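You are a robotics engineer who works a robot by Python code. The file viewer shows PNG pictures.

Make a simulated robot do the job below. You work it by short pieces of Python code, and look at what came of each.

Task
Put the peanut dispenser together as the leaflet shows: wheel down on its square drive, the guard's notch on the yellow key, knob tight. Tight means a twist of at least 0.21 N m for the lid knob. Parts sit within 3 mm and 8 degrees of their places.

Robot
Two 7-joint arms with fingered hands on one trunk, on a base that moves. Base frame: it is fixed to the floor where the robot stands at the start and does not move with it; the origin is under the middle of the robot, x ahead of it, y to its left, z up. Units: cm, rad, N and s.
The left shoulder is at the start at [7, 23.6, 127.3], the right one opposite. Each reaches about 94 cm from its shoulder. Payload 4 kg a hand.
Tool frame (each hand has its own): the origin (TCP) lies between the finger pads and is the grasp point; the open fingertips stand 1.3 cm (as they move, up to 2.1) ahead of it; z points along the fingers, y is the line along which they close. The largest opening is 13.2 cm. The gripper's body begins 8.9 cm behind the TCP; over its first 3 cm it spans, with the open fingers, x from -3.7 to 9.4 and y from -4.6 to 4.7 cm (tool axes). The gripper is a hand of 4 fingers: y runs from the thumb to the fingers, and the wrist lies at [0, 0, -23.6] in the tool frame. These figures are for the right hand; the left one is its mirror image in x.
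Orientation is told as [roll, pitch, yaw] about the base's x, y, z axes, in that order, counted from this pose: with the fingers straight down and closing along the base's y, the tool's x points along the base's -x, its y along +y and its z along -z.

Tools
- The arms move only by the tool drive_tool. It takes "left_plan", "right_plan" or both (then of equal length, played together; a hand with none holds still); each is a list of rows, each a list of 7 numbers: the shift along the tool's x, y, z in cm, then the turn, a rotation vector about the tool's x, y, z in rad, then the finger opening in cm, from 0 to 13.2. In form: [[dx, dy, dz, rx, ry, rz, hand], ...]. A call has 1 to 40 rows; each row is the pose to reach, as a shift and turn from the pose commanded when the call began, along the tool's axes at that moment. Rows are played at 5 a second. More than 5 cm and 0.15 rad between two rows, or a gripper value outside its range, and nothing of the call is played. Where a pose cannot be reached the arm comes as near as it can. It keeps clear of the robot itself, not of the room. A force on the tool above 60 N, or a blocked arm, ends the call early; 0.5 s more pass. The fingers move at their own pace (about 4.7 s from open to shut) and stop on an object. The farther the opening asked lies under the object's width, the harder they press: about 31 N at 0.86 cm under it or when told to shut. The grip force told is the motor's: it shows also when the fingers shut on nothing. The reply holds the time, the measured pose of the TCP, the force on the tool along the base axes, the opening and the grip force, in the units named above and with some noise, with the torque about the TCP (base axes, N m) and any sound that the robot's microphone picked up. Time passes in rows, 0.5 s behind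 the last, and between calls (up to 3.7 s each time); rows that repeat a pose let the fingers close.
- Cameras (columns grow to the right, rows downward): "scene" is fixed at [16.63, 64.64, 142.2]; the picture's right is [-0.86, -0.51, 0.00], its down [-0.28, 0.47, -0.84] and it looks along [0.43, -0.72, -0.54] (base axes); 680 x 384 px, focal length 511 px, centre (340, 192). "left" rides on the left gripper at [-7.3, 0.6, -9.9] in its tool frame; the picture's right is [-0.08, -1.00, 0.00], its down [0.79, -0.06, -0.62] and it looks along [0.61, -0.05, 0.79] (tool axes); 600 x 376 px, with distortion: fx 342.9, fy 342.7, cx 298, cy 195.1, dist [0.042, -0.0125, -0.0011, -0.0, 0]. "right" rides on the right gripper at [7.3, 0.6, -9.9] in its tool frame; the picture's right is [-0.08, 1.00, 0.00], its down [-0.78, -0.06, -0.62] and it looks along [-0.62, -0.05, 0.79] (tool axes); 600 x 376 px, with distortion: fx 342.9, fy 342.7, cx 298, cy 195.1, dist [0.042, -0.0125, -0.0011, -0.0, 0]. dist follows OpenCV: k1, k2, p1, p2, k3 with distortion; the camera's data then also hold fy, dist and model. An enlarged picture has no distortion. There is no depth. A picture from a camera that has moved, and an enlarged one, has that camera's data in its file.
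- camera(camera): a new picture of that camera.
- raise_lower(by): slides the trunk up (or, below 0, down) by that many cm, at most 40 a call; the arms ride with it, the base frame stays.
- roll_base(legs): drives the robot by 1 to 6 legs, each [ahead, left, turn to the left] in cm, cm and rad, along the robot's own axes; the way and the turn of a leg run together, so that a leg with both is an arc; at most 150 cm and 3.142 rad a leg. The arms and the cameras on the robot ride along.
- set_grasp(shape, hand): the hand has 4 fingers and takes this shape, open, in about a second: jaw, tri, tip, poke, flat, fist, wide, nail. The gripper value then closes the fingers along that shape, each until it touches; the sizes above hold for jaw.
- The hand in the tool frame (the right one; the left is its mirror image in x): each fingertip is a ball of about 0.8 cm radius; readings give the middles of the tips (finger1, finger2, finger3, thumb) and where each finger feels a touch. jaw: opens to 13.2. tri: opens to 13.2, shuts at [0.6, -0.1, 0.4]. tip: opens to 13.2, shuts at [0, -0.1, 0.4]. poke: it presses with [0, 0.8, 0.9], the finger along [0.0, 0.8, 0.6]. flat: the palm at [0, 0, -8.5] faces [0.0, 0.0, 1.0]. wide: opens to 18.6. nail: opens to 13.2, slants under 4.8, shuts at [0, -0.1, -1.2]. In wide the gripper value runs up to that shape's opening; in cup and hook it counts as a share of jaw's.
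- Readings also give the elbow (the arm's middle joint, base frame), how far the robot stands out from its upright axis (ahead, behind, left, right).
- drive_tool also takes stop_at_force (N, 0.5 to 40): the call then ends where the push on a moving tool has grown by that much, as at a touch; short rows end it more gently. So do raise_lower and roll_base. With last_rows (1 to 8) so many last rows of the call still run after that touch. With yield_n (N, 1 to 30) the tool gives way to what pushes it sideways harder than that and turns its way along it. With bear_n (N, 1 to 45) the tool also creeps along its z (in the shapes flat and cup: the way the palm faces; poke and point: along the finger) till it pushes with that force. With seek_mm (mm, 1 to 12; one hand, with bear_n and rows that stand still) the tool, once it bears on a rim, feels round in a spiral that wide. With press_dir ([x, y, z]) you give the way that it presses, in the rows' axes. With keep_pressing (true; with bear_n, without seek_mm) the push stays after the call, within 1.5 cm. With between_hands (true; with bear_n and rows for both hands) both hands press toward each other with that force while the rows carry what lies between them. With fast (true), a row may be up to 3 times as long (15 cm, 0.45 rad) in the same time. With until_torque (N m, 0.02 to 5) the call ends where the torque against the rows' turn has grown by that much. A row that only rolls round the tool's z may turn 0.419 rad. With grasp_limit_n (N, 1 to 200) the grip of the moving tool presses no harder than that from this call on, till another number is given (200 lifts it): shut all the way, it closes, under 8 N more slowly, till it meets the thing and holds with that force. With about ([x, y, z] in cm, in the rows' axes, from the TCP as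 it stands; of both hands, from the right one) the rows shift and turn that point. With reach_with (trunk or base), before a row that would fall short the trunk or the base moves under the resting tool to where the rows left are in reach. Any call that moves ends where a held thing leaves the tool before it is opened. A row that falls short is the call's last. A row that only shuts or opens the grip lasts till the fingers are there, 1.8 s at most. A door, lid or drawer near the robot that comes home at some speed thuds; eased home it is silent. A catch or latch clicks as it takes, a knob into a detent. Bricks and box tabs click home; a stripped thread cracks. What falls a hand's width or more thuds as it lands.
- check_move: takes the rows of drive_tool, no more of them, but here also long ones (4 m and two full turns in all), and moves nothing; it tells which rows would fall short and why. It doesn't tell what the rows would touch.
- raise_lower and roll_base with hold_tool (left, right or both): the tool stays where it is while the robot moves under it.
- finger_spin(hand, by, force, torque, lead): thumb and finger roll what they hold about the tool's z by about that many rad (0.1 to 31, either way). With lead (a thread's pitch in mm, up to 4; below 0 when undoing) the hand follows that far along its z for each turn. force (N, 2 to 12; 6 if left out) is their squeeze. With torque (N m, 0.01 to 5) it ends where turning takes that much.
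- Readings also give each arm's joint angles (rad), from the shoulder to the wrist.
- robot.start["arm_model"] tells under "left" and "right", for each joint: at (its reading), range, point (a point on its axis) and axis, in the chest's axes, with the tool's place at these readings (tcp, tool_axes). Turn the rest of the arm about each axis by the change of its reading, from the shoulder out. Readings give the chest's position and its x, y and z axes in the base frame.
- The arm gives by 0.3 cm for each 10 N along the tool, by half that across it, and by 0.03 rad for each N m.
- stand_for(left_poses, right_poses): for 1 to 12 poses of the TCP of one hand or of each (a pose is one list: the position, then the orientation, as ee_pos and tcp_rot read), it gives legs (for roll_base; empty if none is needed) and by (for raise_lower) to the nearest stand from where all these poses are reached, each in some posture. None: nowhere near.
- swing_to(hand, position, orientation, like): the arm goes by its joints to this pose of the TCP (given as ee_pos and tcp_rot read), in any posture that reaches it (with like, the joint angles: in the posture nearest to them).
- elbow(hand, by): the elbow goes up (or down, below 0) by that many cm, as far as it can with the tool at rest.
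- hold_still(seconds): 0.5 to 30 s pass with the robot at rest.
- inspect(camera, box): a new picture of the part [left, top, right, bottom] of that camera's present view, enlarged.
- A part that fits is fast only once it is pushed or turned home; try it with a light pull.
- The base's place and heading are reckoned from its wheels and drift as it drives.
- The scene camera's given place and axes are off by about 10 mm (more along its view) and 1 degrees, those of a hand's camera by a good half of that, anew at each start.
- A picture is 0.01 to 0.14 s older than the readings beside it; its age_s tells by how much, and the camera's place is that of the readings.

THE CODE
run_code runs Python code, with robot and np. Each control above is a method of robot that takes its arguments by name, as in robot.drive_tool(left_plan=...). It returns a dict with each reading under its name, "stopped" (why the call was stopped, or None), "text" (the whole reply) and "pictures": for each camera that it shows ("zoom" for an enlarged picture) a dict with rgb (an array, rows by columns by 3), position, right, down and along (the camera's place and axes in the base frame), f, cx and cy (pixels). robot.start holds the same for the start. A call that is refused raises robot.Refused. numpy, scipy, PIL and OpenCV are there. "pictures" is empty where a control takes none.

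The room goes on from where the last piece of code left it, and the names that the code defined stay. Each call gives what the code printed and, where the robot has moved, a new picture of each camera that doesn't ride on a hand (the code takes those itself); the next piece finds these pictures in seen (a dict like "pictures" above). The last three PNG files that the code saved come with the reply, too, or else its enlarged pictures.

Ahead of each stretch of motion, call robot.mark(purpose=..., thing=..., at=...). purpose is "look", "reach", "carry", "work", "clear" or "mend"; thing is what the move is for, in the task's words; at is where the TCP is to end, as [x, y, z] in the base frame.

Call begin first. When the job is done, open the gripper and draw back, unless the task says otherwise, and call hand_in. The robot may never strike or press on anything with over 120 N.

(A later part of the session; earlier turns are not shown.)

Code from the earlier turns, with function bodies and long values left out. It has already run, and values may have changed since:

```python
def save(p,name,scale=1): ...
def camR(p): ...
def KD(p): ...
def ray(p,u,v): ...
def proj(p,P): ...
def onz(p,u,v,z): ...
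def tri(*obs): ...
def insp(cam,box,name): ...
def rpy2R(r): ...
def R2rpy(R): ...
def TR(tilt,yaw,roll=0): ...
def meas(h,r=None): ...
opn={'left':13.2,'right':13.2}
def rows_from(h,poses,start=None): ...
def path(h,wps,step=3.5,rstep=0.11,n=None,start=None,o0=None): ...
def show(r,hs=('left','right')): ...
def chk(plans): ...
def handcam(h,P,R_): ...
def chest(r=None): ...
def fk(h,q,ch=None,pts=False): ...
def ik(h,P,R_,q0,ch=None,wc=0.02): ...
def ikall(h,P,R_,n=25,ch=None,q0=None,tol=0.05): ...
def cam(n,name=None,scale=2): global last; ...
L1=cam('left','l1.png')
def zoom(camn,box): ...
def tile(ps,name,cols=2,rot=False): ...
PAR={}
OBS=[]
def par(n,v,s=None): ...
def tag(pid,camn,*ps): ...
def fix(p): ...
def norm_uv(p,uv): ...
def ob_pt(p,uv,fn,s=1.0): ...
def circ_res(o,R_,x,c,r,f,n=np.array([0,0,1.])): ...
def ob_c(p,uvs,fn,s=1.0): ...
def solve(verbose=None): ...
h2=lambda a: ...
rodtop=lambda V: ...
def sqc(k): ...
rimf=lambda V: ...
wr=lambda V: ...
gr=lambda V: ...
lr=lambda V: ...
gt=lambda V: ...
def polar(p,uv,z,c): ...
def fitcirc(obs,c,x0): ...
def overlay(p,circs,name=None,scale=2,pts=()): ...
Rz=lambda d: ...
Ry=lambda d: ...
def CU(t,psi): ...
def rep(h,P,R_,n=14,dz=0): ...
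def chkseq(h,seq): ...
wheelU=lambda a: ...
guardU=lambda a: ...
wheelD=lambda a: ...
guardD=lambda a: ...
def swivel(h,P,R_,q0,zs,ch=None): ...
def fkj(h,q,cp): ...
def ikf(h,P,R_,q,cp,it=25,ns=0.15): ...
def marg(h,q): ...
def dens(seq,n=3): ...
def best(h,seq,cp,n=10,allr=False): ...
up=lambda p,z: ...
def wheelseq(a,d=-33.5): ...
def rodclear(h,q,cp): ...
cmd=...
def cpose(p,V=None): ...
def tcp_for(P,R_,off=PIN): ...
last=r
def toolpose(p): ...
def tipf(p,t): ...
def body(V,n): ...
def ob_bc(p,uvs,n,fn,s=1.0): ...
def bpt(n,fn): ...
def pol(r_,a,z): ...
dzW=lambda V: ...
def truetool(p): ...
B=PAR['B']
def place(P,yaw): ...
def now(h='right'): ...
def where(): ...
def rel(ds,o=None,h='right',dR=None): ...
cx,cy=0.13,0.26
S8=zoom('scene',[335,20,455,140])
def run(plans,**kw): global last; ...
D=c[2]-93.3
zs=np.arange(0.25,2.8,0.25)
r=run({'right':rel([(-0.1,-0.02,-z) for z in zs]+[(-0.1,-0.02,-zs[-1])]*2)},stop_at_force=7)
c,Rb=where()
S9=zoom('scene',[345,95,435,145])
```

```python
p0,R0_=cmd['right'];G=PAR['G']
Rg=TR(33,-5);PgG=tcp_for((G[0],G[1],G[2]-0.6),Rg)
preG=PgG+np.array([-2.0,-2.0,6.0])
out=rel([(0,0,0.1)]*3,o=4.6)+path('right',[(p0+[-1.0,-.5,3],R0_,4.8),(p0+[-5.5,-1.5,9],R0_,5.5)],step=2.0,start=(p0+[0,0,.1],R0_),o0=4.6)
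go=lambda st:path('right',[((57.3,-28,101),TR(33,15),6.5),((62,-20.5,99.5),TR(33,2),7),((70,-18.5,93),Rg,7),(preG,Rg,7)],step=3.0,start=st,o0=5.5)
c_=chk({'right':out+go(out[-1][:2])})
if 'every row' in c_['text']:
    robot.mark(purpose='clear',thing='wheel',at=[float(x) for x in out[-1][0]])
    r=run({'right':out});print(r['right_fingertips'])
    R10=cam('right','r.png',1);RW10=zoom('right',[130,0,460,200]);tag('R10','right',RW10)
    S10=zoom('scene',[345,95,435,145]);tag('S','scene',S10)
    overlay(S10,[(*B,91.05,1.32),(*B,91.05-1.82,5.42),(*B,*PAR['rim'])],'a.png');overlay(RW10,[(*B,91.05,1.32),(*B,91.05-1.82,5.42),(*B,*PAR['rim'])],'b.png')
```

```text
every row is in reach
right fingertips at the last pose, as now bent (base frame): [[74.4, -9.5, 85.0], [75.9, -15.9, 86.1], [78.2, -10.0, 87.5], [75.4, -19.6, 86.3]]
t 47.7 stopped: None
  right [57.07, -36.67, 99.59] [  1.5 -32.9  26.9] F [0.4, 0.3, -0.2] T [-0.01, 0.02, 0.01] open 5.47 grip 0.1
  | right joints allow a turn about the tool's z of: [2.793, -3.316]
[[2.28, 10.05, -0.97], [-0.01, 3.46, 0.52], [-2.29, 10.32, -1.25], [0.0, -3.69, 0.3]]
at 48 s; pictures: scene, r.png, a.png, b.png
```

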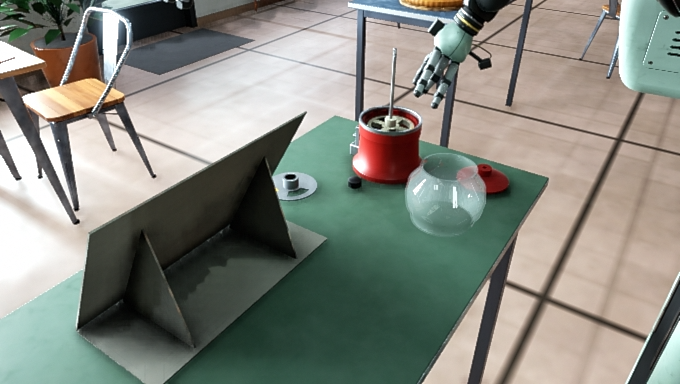

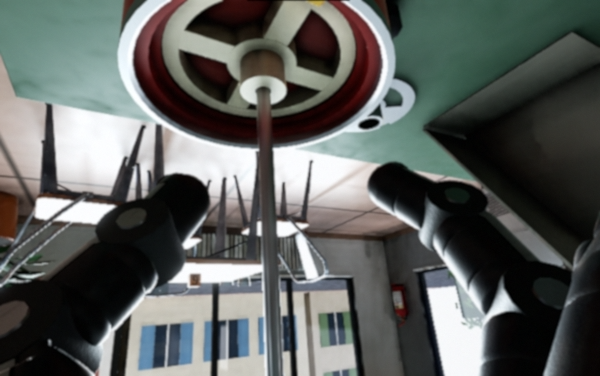

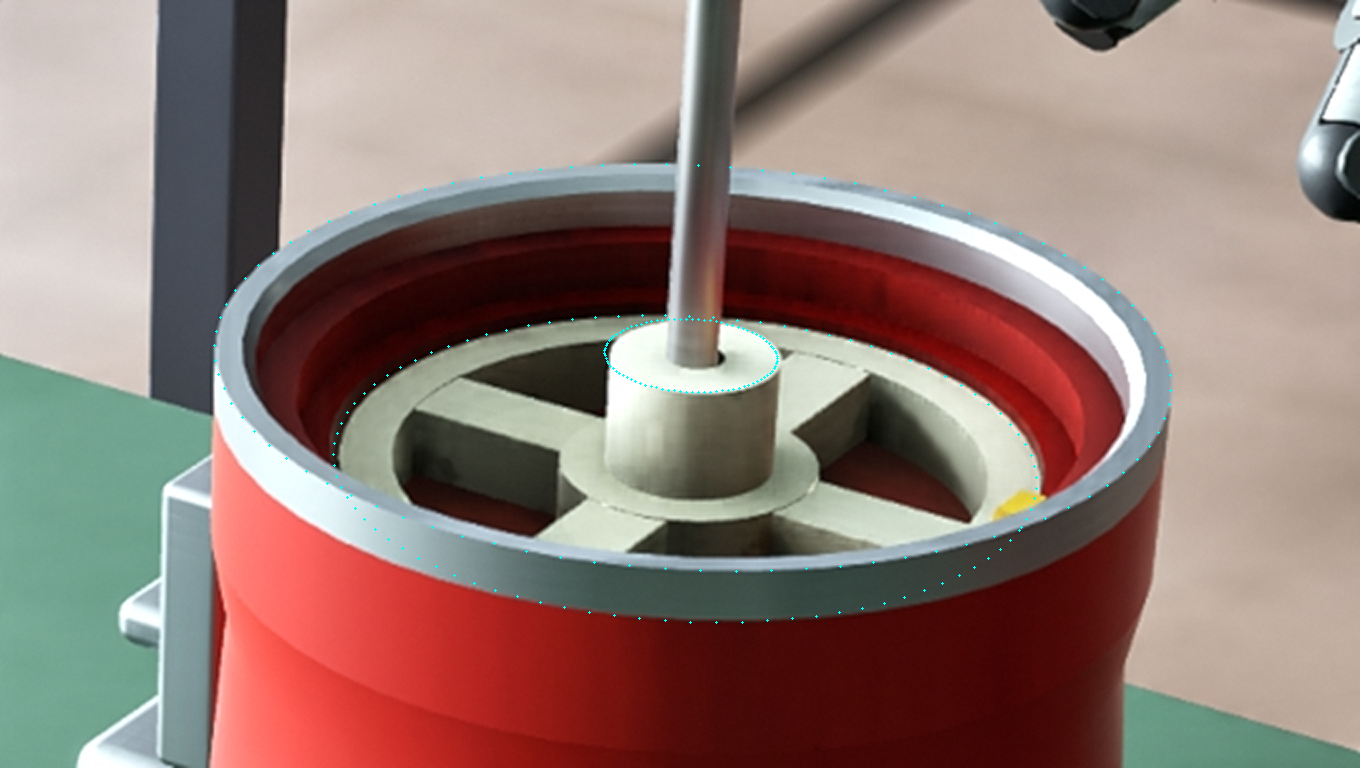

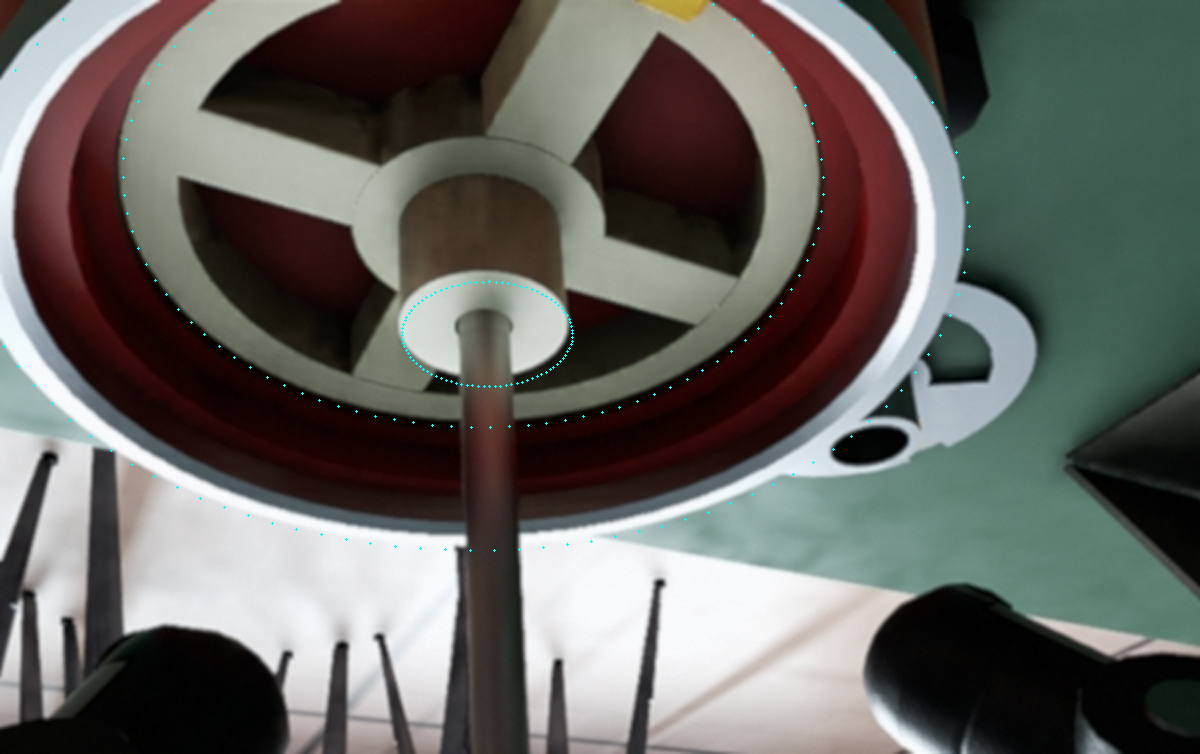

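```python
pl=go(cmd['right'])
gseq=[(preG,Rg),(PgG,Rg),(PgG+[0,-2,6],Rg),((77,-20,100),TR(33,5)),((73,-24,111),TR(33,30)),((66,-32,112),TR(33,80)),((B[0],B[1],111),TR(33,109)),((B[0],B[1],91.7),TR(33,109))]
chkseq('right',[p[:2] for p in pl[::2]]+dens(gseq,4))
robot.mark(purpose='reach',thing='guard',at=[float(x) for x in PgG])
r=run({'right':pl});print(r['right_joint angles'],r['right_fingertips'],r['right_elbow'],r['chest position'],rodclear('right',np.array(r['right_joint angles']),chest()[0]))
R11=cam('right','r.png',2);RG11=zoom('right',[190,0,470,175]);tag('R11','right',RG11,R11)
Gr=PAR['Gr'];overlay(RG11,[(*G,Gr[2]),(*G,Gr[3]),(*G[:2],Gr[0],Gr[1])],'a.png');save(zoom('scene',[240,0,440,220]),'b.png',2)
```

```text
every row is in reach
t 51.8 stopped: None
  right [75.52, -17.51, 86.4] [ -0.1 -33.   -5. ] F [0.1, -1.3, -0.5] T [-0.06, -0.01, 0.0] open 6.84 grip 0.1
  | right joints allow a turn about the tool's z of: [4.538, -4.538]
[1.353, 0.141, -2.016, 1.187, -0.801, -0.56, 1.1] [[2.3, 10.06, -1.11], [0.05, 4.28, 0.55], [-2.29, 10.32, -1.25], [-0.01, -4.45, 0.33]] [47.77, -38.68, 128.26] [7.62, -13.0, 137.0] 16.52390169787095
at 52 s; pictures: scene, r.png, a.png, b.png
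```

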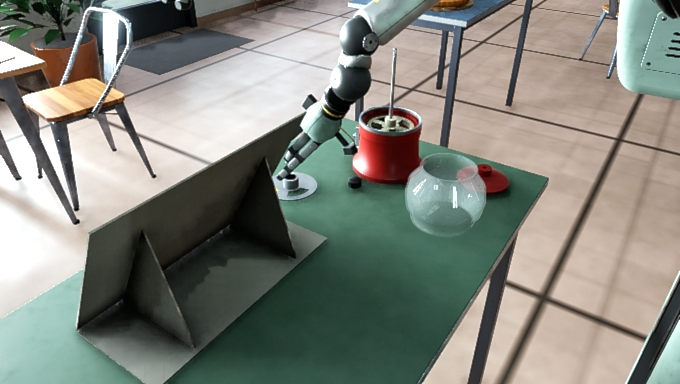

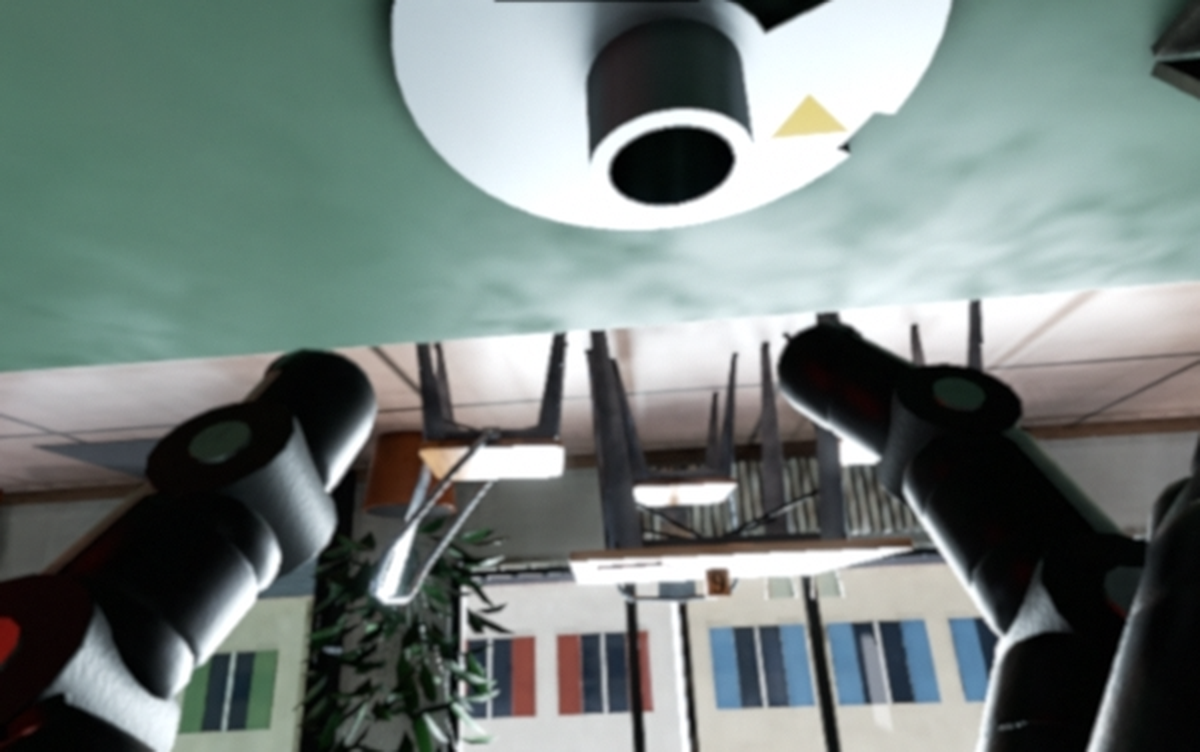

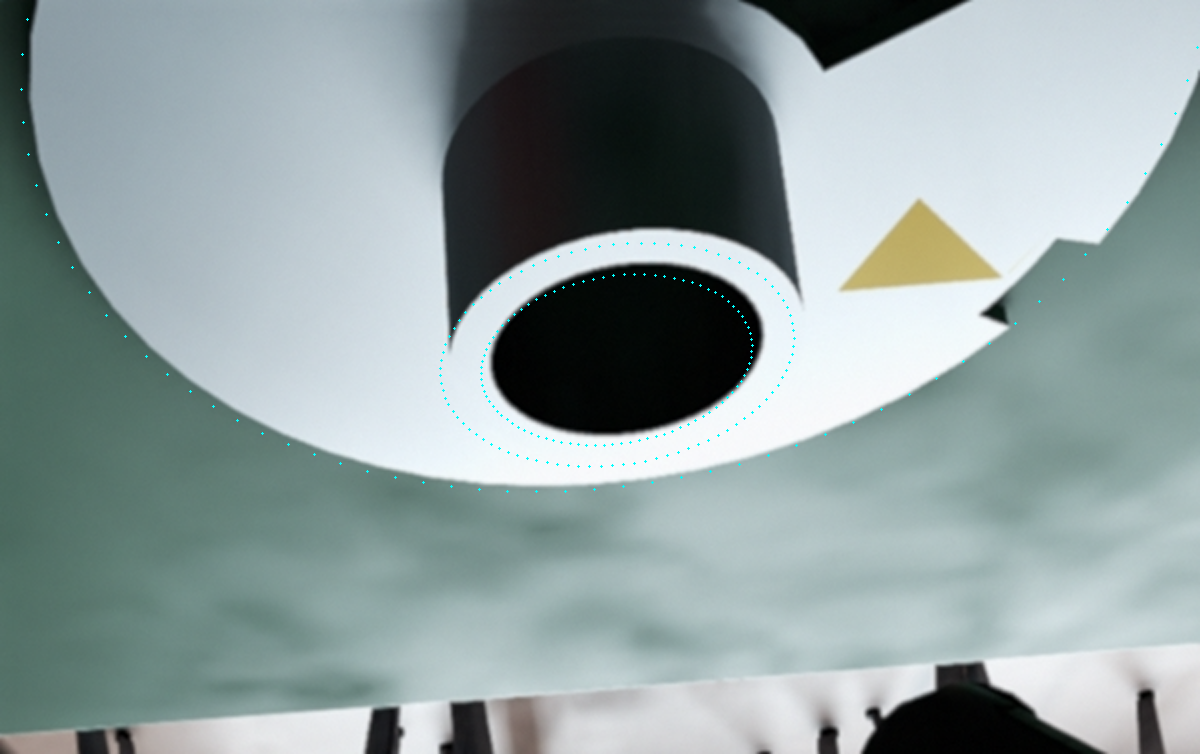

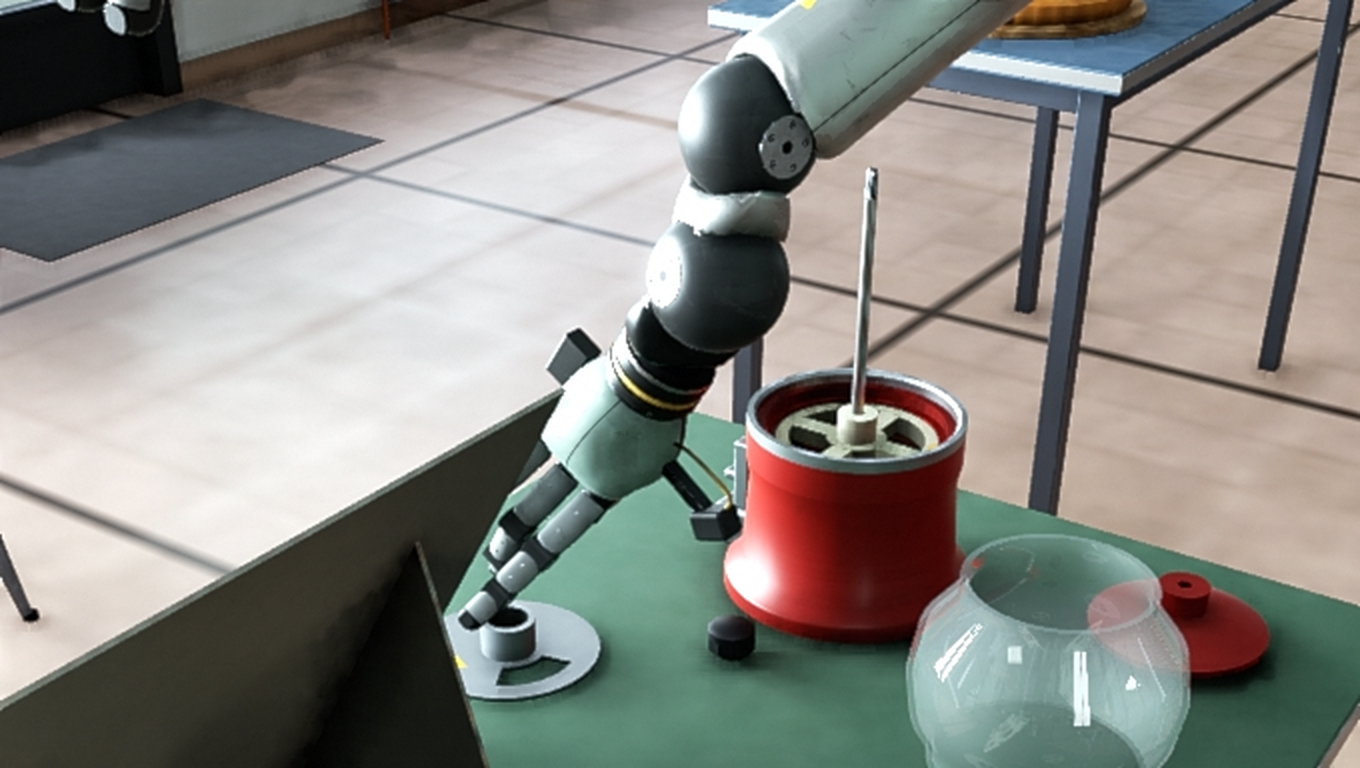

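```python
e0=onz(fix(L1),433,60.5,78.1);e0b=onz(fix(R11),576.5,35,78.0);e1=np.array([64.4,-4.0,104.3]);print(e0,e0b)
edge=np.linspace(e0,e1,200)
def idle_clear(P,R_):
    pts=np.concatenate([np.linspace([x,3,-9],[x,10.35,-1.2],12) for x in(2.3,-2.3)])@R_.T+P
    return np.linalg.norm(pts[:,None]-edge[None],axis=2).min()-1.1
Gn=onz(fix(RG11),*h2((627,349)),G[2]);print(Gn,G)
PgG=tcp_for((G[0]-0.08,G[1]+0.0,G[2]-0.5),Rg)
pl=path('right',[(PgG+[-.3,-1.1,1.6],Rg,6.8),(PgG,Rg,5.6)],step=1.5)
cl=[round(idle_clear(p[0],p[1]),1) for p in pl];print(cl)
if min(cl)>0.5:
    pl+=[(PgG,Rg,2.3)]*4
    r=run({'right':pl},grasp_limit_n=15);print(r['right_fingertips'])
    R12=cam('right','r.png')
```

```text
[79.366 -4.895 78.1  ] [79.762 -4.254 78.   ]
[ 77.441 -15.658  80.554] [ 77.705 -15.789  80.554]
[np.float64(1.6), np.float64(1.5), np.float64(1.3), np.float64(1.1), np.float64(1.0), np.float64(1.0), np.float64(1.1)]
t 55.5 stopped: None
  right [77.31, -15.62, 80.6] [ -0.1 -33.   -5. ] F [0.5, 0.6, 0.4] T [-0.01, 0.0, -0.07] open 3.16 grip 15.5
  | left_mean force: [0.19, -0.19, 0.05]
  | right_mean force: [-0.05, 0.02, 0.03]
  | right_touch: [-, [-0.02, 1.59, 0.4], -, [-0.05, -1.92, 0.34]]
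  | right joints allow a turn about the tool's z of: [4.189, -4.363]
[[2.29, 8.47, 0.03], [0.0, 2.2, 0.59], [-2.29, 8.64, 0.13], [-0.01, -2.56, 0.39]]
at 55 s; pictures: scene, r.png
```

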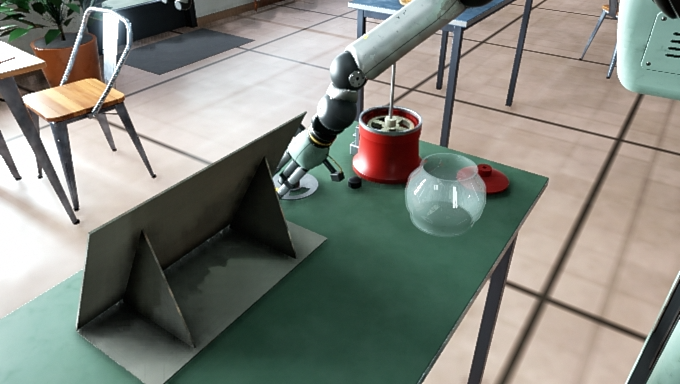

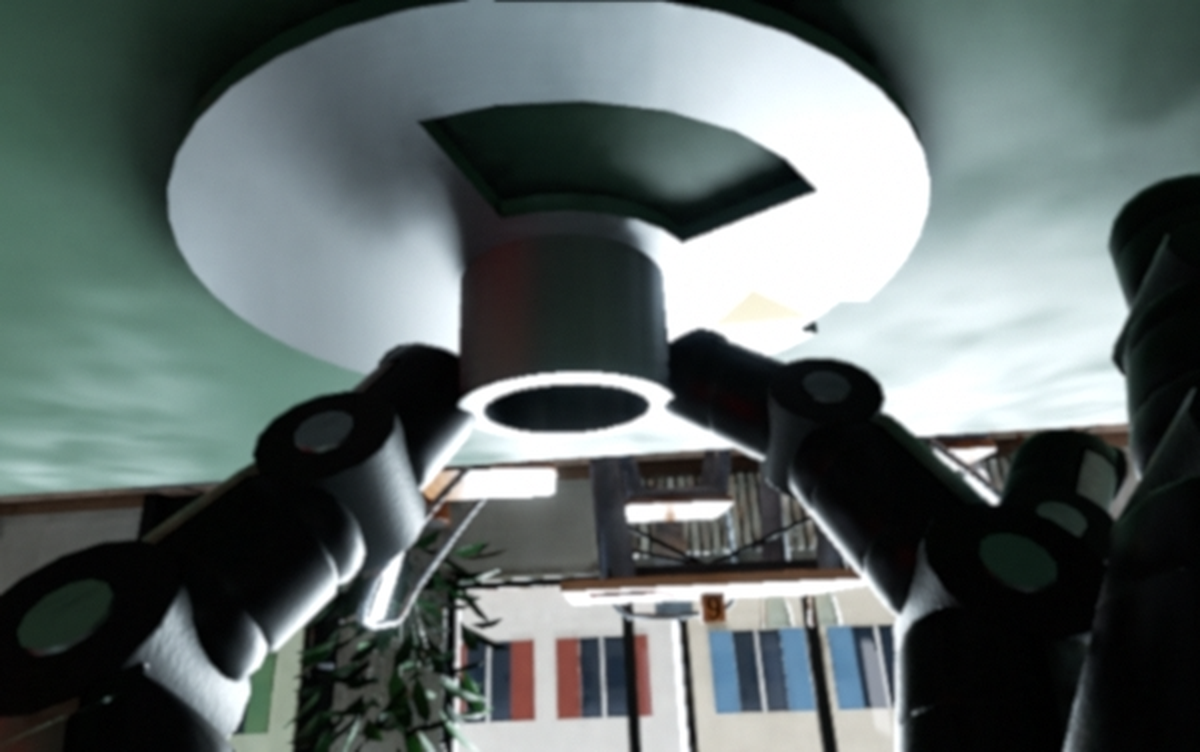

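```python
R2_=TR(33,109.3);Pt2=tcp_for((B[0],B[1],110.8),R2_,np.array([0,-.18,.48]))
pl=path('right',[(PgG+[0,-1,4],Rg,2.3),((77.5,-19.5,98),TR(33,8),2.3),((75.5,-22.5,110.5),TR(33,35),2.3),((68.5,-30,112.5),TR(33,75),2.3),(Pt2,R2_,2.3)],step=2.8,rstep=0.095)
print(len(pl));c_=chk({'right':pl})
if 'every row' in c_['text']:
    robot.mark(purpose='carry',thing='guard',at=[float(Pt2[0]),float(Pt2[1]),92.0])
    r=run({'right':pl});print(r['right_joint angles'],r['right_fingertips'],r['right_elbow'],r['chest position'])
    RG13=zoom('right',[75,0,475,245]);S13=zoom('scene',[349,15,439,65]);tag('R13','right',RG13);tag('S','scene',S13)
    P13,Rt13=toolpose(RG13);c=P13+Rt13@np.array([0,-.18,.48])+[0,0,.45];print(c)
    cs=[(*c,1.8),(*c,1.39),(c[0],c[1],c[2]-2.33,6)]
    overlay(RG13,cs,'a.png');overlay(S13,cs,'b.png')
```

```text
28
every row is in reach
right fingertips at the last pose, as now bent (base frame): [[55.2, -40.3, 110.1], [60.5, -36.1, 111.0], [53.8, -36.6, 112.5], [65.0, -34.7, 111.1]]
t 62.0 stopped: None
  right [62.61, -35.65, 111.36] [  0.4 -33.2 109.1] F [-0.7, -0.2, -0.5] T [0.0, -0.03, 0.01] open 3.15 grip 15.2
  | right_touch: [-, [-0.05, 1.54, 0.39], -, [-0.09, -1.87, 0.33]]
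  | right joints allow a turn about the tool's z of: [4.189, -2.094]
[1.988, 0.782, -2.222, 1.497, -0.972, 0.85, -1.079] [[2.31, 7.83, 0.39], [0.0, 2.2, 0.59], [-2.26, 8.76, 0.01], [-0.01, -2.56, 0.39]] [39.0, -59.29, 146.32] [7.63, -13.12, 137.14]
[ 62.775 -35.406 111.239]
at 62 s; pictures: scene, a.png, b.png
```

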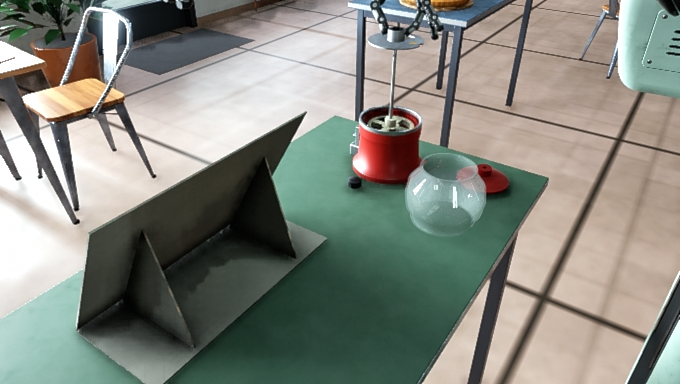

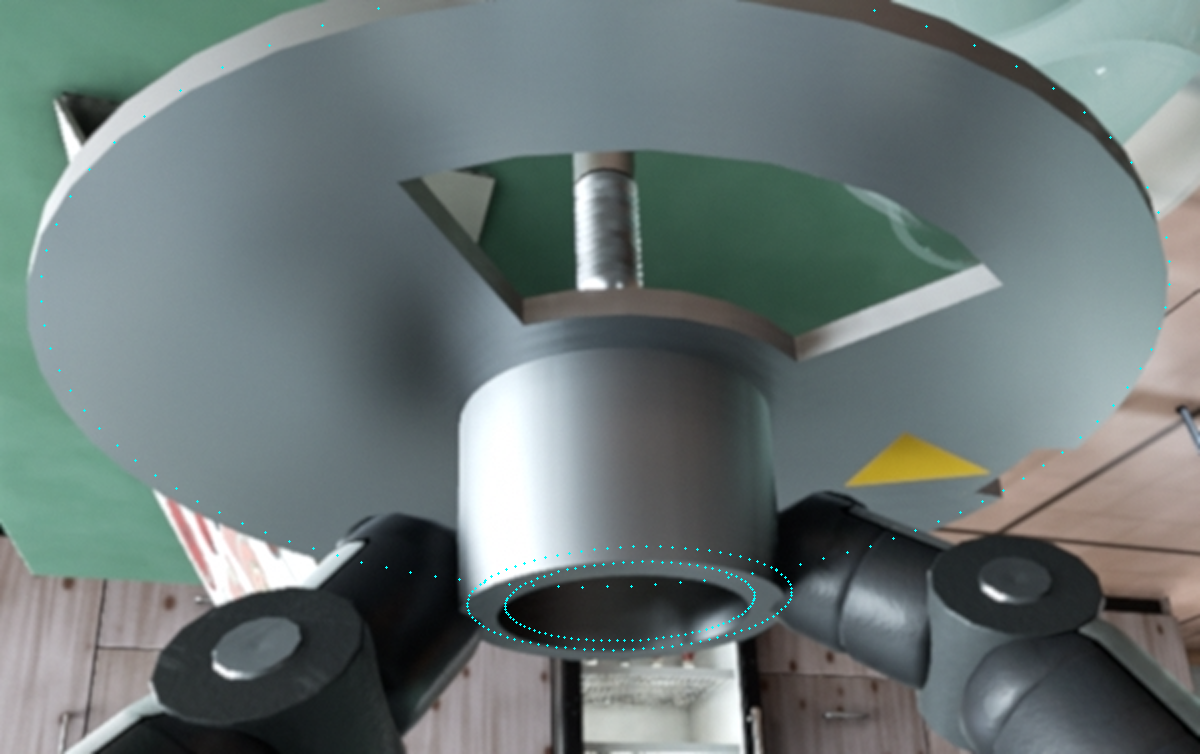

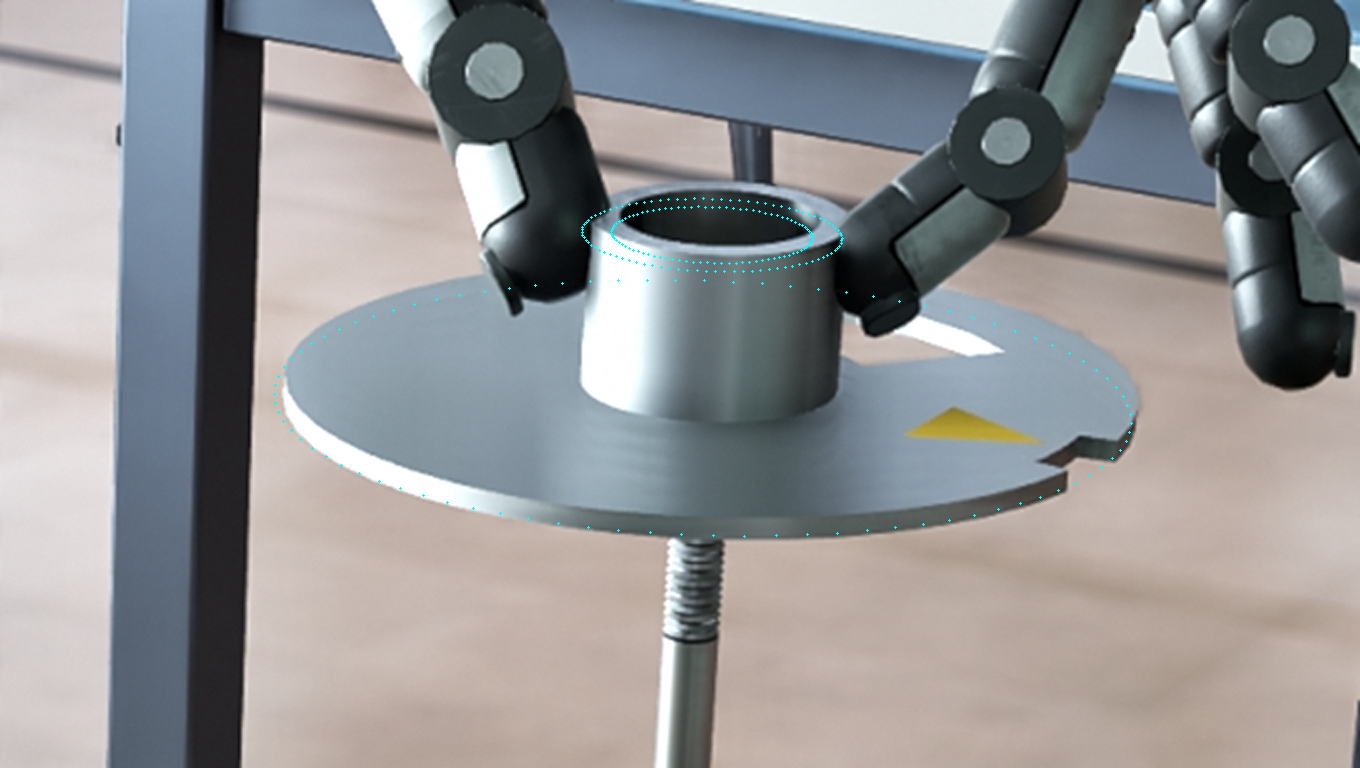

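```python
par('p_R13',np.zeros(6),[.1,.1,.1,.003,.003,.003])
par('hG',[*c,0,0,np.radians(176)])
dzG=lambda V:V['Gr'][0]-V['G'][2]
ob_bc(RG13,h2([(499,615),(745,606),(630,576),(615,646)]),'hG',lambda V:(0,V['Gr'][3]),1.5)
ob_bc(RG13,h2([(620,561),(600,660),(785,604)]),'hG',lambda V:(0,V['Gr'][2]),1.5)
ob_bc(RG13,h2([(27,290),(70,412),(200,511),(300,552),(90,170),(270,53),(900,31),(1090,135),(1168,280),(1120,405)]),'hG',lambda V:(dzG(V),V['Gr'][1]),1.5)
ob_pt(RG13,h2((990,472)),bpt('hG',lambda V:pol(5.2,0,dzG(V))),1.5)
ob_pt(RG13,h2((976,492)),bpt('hG',lambda V:pol(5.43,-7.6,dzG(V))),1.5)
ob_bc(S13,h2([(621,213),(814,222),(715,190),(720,247)]),'hG',lambda V:(0,V['Gr'][3]),1)
ob_bc(S13,h2([(284,372),(350,311),(470,277),(950,299),(1080,345),(1140,405),(1000,491),(750,519),(550,504),(400,467)]),'hG',lambda V:(dzG(V),V['Gr'][1]),1)
ob_pt(S13,h2((1046,442)),bpt('hG',lambda V:pol(5.2,0,dzG(V))),1)
ob_pt(S13,h2((1067,469)),bpt('hG',lambda V:pol(6,-7.7,dzG(V))),1);ob_pt(S13,h2((1117,443)),bpt('hG',lambda V:pol(6,7.7,dzG(V))),1)
par('zthr',[1.85],[.05])
ob_c(RG13,h2([(575,187),(604,169),(634,182)]),lambda V:[*V['B'],V['zrod'][0]-V['zthr'][0],.4],1)
solve(['m_','z','B','hG','p_R13','G'])
Pt,Rt=truetool(RG13);cw,Rb=body(PAR,'hG');print(Pt,np.degrees(R2rpy(Rt)),cmd['right'][0],'in tool',Rt.T@(cw-Pt),'tilt,yaw',np.degrees(PAR['hG'][3:]))
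B=PAR['B']
```

```text
rms per obs [0.2, 0.1, 0.6, 1.0, 0.3, 0.7, 0.9, 1.1, 0.8, 1.4, 0.2, 0.2, 0.7, 1.1, 1.4, 0.8, 0.4, 0.2, 0.0, 0.2, 1.1, 0.7, 0.2, 0.7, 0.1, 0.2, 0.1, 0.4, 0.6, 0.2, 1.0, 0.5, 0.1, 0.4, 0.2, 0.3, 0.4, 0.2, 0.2, 0.1, 0.1, 0.5, 1.0, 0.4, 0.2, 0.5, 0.4, 0.1, 0.5, 0.4, 0.1, 0.1, 0.3, 0.1, 0.8, 0.8, 0.2, 0.5, 0.3, 0.1, 0.3, 0.5, 0.6, 0.9, 1.8, 0.5, 1.3, 0.9, 0.5, 0.6, 0.6, 0.8, 0.9, 0.3, 1.0, 0.3, 0.2, 0.8, 0.3, 0.7, 0.9, 0.6, 0.8, 1.2, 1.8, 0.8, 0.8, 0.4]
m_scene [0.009 0.14  1.314 0.005 0.004 0.008] +- [0.173 0.148 0.15  0.001 0.002 0.001]
m_left [-0.193  0.08  -0.47  -0.001  0.001 -0.007] +- [0.13  0.139 0.116 0.002 0.002 0.002]
m_right [ 0.126 -0.357  0.858 -0.007 -0.01   0.001] +- [0.045 0.049 0.056 0.002 0.002 0.002]
zt [77.917] +- [0.118]
B [ 62.754 -35.408] +- [0.064 0.065]
zrod [107.372] +- [0.064]
G [ 77.708 -15.723  80.574] +- [0.072 0.091 0.085]
Gr [78.252  5.989  1.799  1.364] +- [0.087 0.013 0.017 0.012]
Gl [ 43.452 -22.227  90.518   5.602   6.549] +- [0.062 0.066 0.073 0.02  0.092]
p_R13 [ 0.071 -0.008 -0.08   0.001 -0.001  0.001] +- [0.072 0.059 0.069 0.003 0.003 0.002]
hG [ 62.78  -35.524 111.43    0.002   0.002   3.114] +- [0.063 0.072 0.065 0.002 0.002 0.006]
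zthr [1.828] +- [0.046]
[ 62.638 -35.803 111.229] [  0.469 -33.186 109.01 ] [ 62.646 -35.767 111.203] in tool [-0.293 -0.225 -0.051] tilt,yaw [  0.123   0.094 178.424]
at 62 s; pictures: none, as the robot has not moved
```

```python
hold_p=Rt.T@(cw-Pt);hold_R=Rt.T@Rb
p0,Rc=cmd['right'];Rn=Rz(-2.2)@Rc
Pn=p0+(Rc-Rn)@hold_p+np.array([B[0],B[1],94.2])-cw
pl=path('right',[(Pn,Rn,2.3)],step=1.8)
r=run({'right':pl});c,Rb=where();print(r['right_fingertips'],r['right_joint angles'])
RG14=zoom('right',[30,0,530,300]);S14=zoom('scene',[345,92,435,142]);tag('R14','right',RG14);tag('S','scene',S14)
cs=[(*c,1.8),(*c,1.37),(c[0],c[1],c[2]-2.33,6),(*B,*PAR['rim'])]
overlay(RG14,cs,'a.png');overlay(S14,cs,'b.png');
```

```text
t 64.8 stopped: None
  right [62.54, -35.42, 94.19] [ -0.3 -32.9 107.4] F [-0.4, -1.0, -1.3] T [-0.01, 0.0, 0.01] open 3.15 grip 14.7
  | right_touch: [-, [-0.08, 1.56, 0.43], -, [-0.14, -1.92, 0.21]]
  | right joints allow a turn about the tool's z of: [4.538, -2.094]
part [ 62.685 -35.285  94.2  ] off rod [-0.07   0.123] rpy [  0.092   0.691 176.406]
[[2.31, 7.83, 0.39], [0.0, 2.2, 0.59], [-2.26, 8.76, 0.01], [-0.01, -2.56, 0.39]] [1.6, 0.742, -2.166, 1.349, -0.77, 0.67, -1.131]
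at 65 s; pictures: scene, a.png, b.png
```

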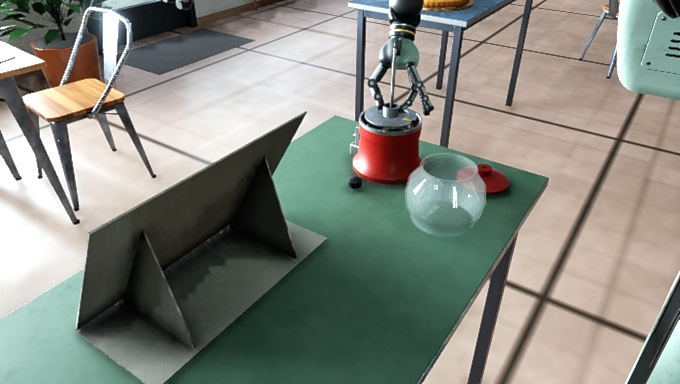

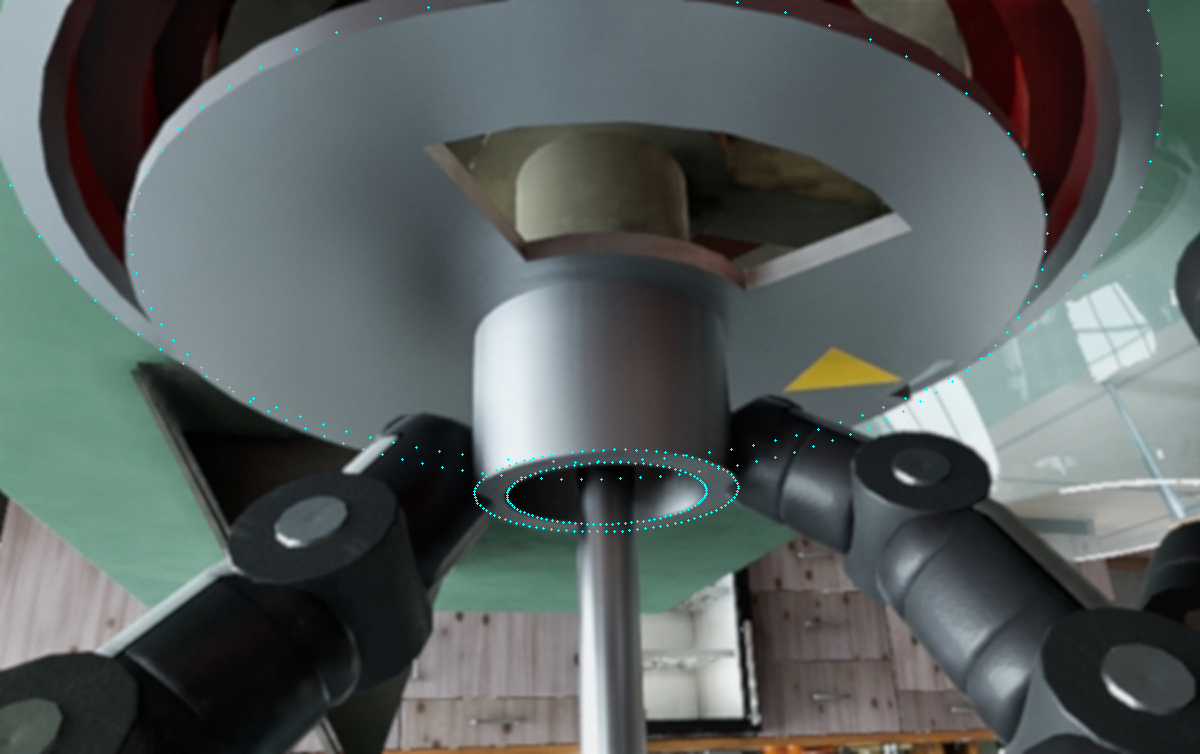

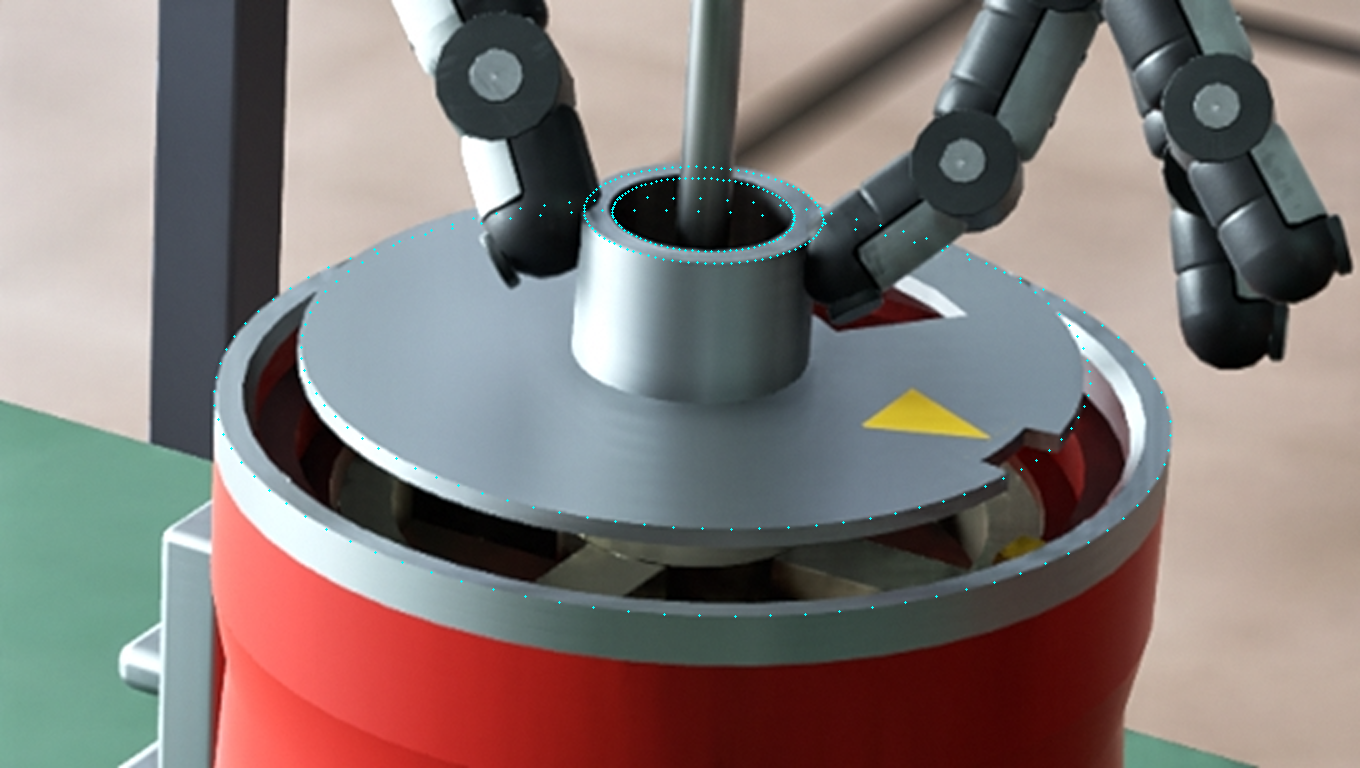

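```python
par('p_R14',np.zeros(6),[.12,.12,.12,.004,.004,.004]);par('hG2',[*c,0,0,np.radians(176)])
ob_bc(RG14,h2([(504,496),(707,491),(610,464),(600,524)]),'hG2',lambda V:(0,V['Gr'][3]),1.5)
ob_bc(RG14,h2([(125,250),(150,323),(160,150),(300,54),(450,8),(800,18),(950,83),(1020,155),(1045,230),(1015,320)]),'hG2',lambda V:(dzG(V),V['Gr'][1]),1.5)
ob_pt(RG14,h2((903,380)),bpt('hG2',lambda V:pol(5.2,0,dzG(V))),1.5)
ob_c(RG14,h2([(0,165),(50,254),(130,326),(1160,90),(1135,200),(1075,283),(1145,5)]),rimf,1.5)
def ob_line(p,uvs,s=1):
    x=norm_uv(p,uvs)
    def f(V):
        o,R_=cpose(p,V);d=x@R_;v=V['B']-o[:2];return (d[:,0]*v[1]-d[:,1]*v[0])/np.linalg.norm(v)*p['f']/s
    OBS.append(f)
ob_line(RG14,h2([(606.5,560),(611.5,740)]))
ob_bc(S14,h2([(613,208),(795,218),(705,175),(705,250)]),'hG2',lambda V:(0,V['Gr'][3]),1)
ob_bc(S14,h2([(298,345),(400,232),(470,210),(960,245),(1040,297),(1087,378),(900,513),(720,528),(550,507),(400,456)]),'hG2',lambda V:(dzG(V),V['Gr'][1]),1)
ob_pt(S14,h2((993,438)),bpt('hG2',lambda V:pol(5.2,0,dzG(V))),1)
ob_pt(S14,h2((1006,475)),bpt('hG2',lambda V:pol(6,-7.7,dzG(V))),1);ob_pt(S14,h2((1060,435)),bpt('hG2',lambda V:pol(6,7.7,dzG(V))),1)
solve(['B','hG2','p_R14']);B=PAR['B'];print(PAR['hG2'][:2]-B,np.degrees(PAR['hG2'][3:]))
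```

```text
rms per obs [0.2, 0.1, 0.7, 1.0, 0.4, 0.7, 0.9, 1.1, 0.8, 1.4, 0.2, 0.2, 0.7, 1.1, 1.4, 0.8, 0.4, 0.2, 0.0, 0.3, 1.1, 0.7, 0.2, 0.6, 0.1, 0.2, 0.2, 0.4, 0.6, 0.2, 1.0, 0.5, 0.1, 0.4, 0.3, 0.3, 0.4, 0.2, 0.2, 0.1, 0.0, 0.5, 1.0, 0.4, 0.2, 0.5, 0.4, 0.1, 0.5, 0.4, 0.1, 0.1, 0.3, 0.1, 0.8, 0.8, 0.2, 0.5, 0.3, 0.1, 0.2, 0.5, 0.6, 0.9, 1.9, 0.6, 1.3, 0.9, 0.6, 0.6, 0.6, 0.8, 0.9, 0.3, 1.0, 0.3, 0.2, 0.8, 0.4, 0.7, 0.9, 0.5, 0.9, 1.2, 1.8, 0.8, 0.8, 0.4, 0.4, 0.5, 0.6, 0.4, 0.2, 0.7, 0.6, 1.4, 1.1, 0.6]
B [ 62.759 -35.414] +- [0.057 0.06 ]
p_R14 [-0.004 -0.009 -0.008  0.     0.    -0.002] +- [0.069 0.066 0.059 0.003 0.004 0.002]
hG2 [ 62.711 -35.319  94.23   -0.006  -0.012   3.061] +- [0.059 0.066 0.067 0.003 0.002 0.006]
[-0.048  0.095] [ -0.322  -0.709 175.39 ]
at 65 s; pictures: none, as the robot has not moved
```

```python
zs=np.arange(0.2,2.35,0.21)
r=run({'right':rel([(0.04,-0.08,-z) for z in zs]+[(0.04,-0.08,-zs[-1])]*2)},stop_at_force=6);c,Rb=where();print(r['right_fingertips'])
R15=cam('right','r.png',2);S15=zoom('scene',[345,95,435,145]);tag('S','scene',S15)
overlay(S15,[(*c,1.8),(*c,1.37),(c[0],c[1],c[2]-2.33,6),(*B,*PAR['rim'])],'a.png');
```

```text
t 67.7 stopped: stopped in row 12 (right hand): the force on the tool changed by as much as was asked; the commanded pose now lies on the row's line, as far along as the tool got
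  right [62.62, -35.44, 92.37] [ -0.3 -32.8 107.5] F [-1.1, 2.3, 1.7] T [0.03, -0.1, 0.02] open 3.16 grip 15.0
  | right_touch: [-, [-0.04, 1.54, 0.43], -, [-0.12, -1.93, 0.31]]
  | right joints allow a turn about the tool's z of: [4.538, -2.094]
  | stopped in row 12 (right hand): the force on the tool changed by as much as was asked; the commanded pose now lies on the row's line, as far along as the tool got
part [ 62.879 -35.182  92.396] off rod [0.12  0.231] rpy [  0.042   0.758 176.411]
[[2.31, 7.83, 0.39], [0.0, 2.2, 0.59], [-2.26, 8.76, 0.01], [-0.01, -2.56, 0.39]]
at 68 s; pictures: scene, r.png, a.png
```

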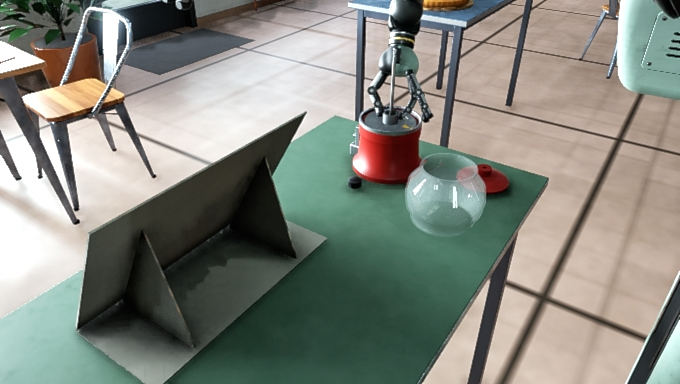

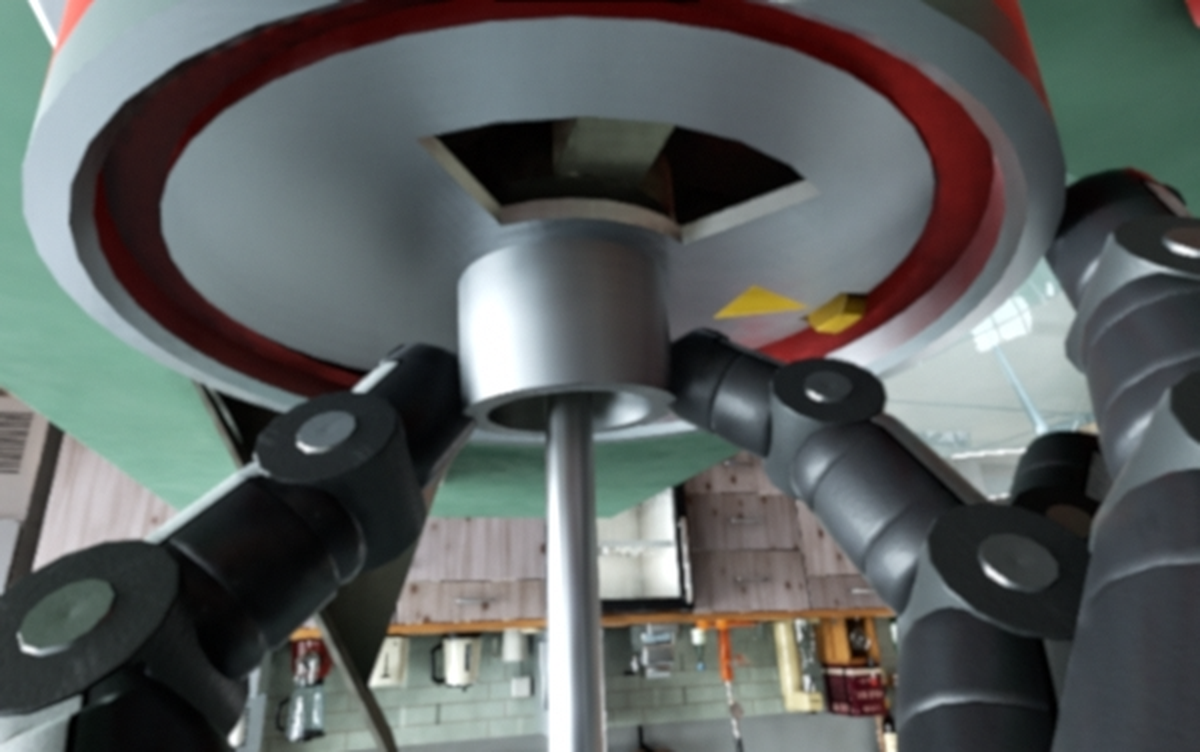

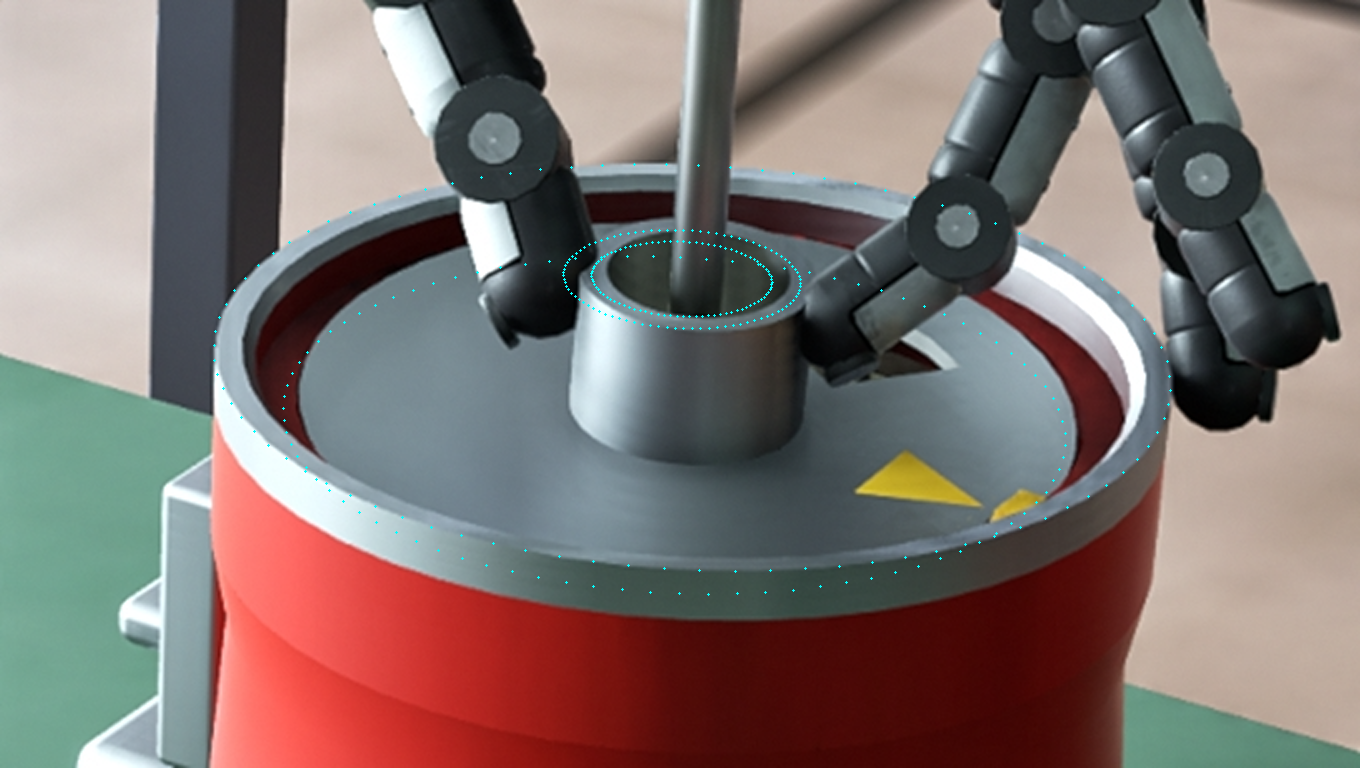

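```python
RG15=zoom('right',[0,0,540,300]);tag('R15','right',RG15);save(RG15,'a.png',2)
RG15b=zoom('right',[130,0,430,90]);tag('R15','right',RG15b);save(RG15b,'b.png',2);save(S15,'c.png',2)
```

```text
at 68 s; pictures: a.png, b.png, c.png
```

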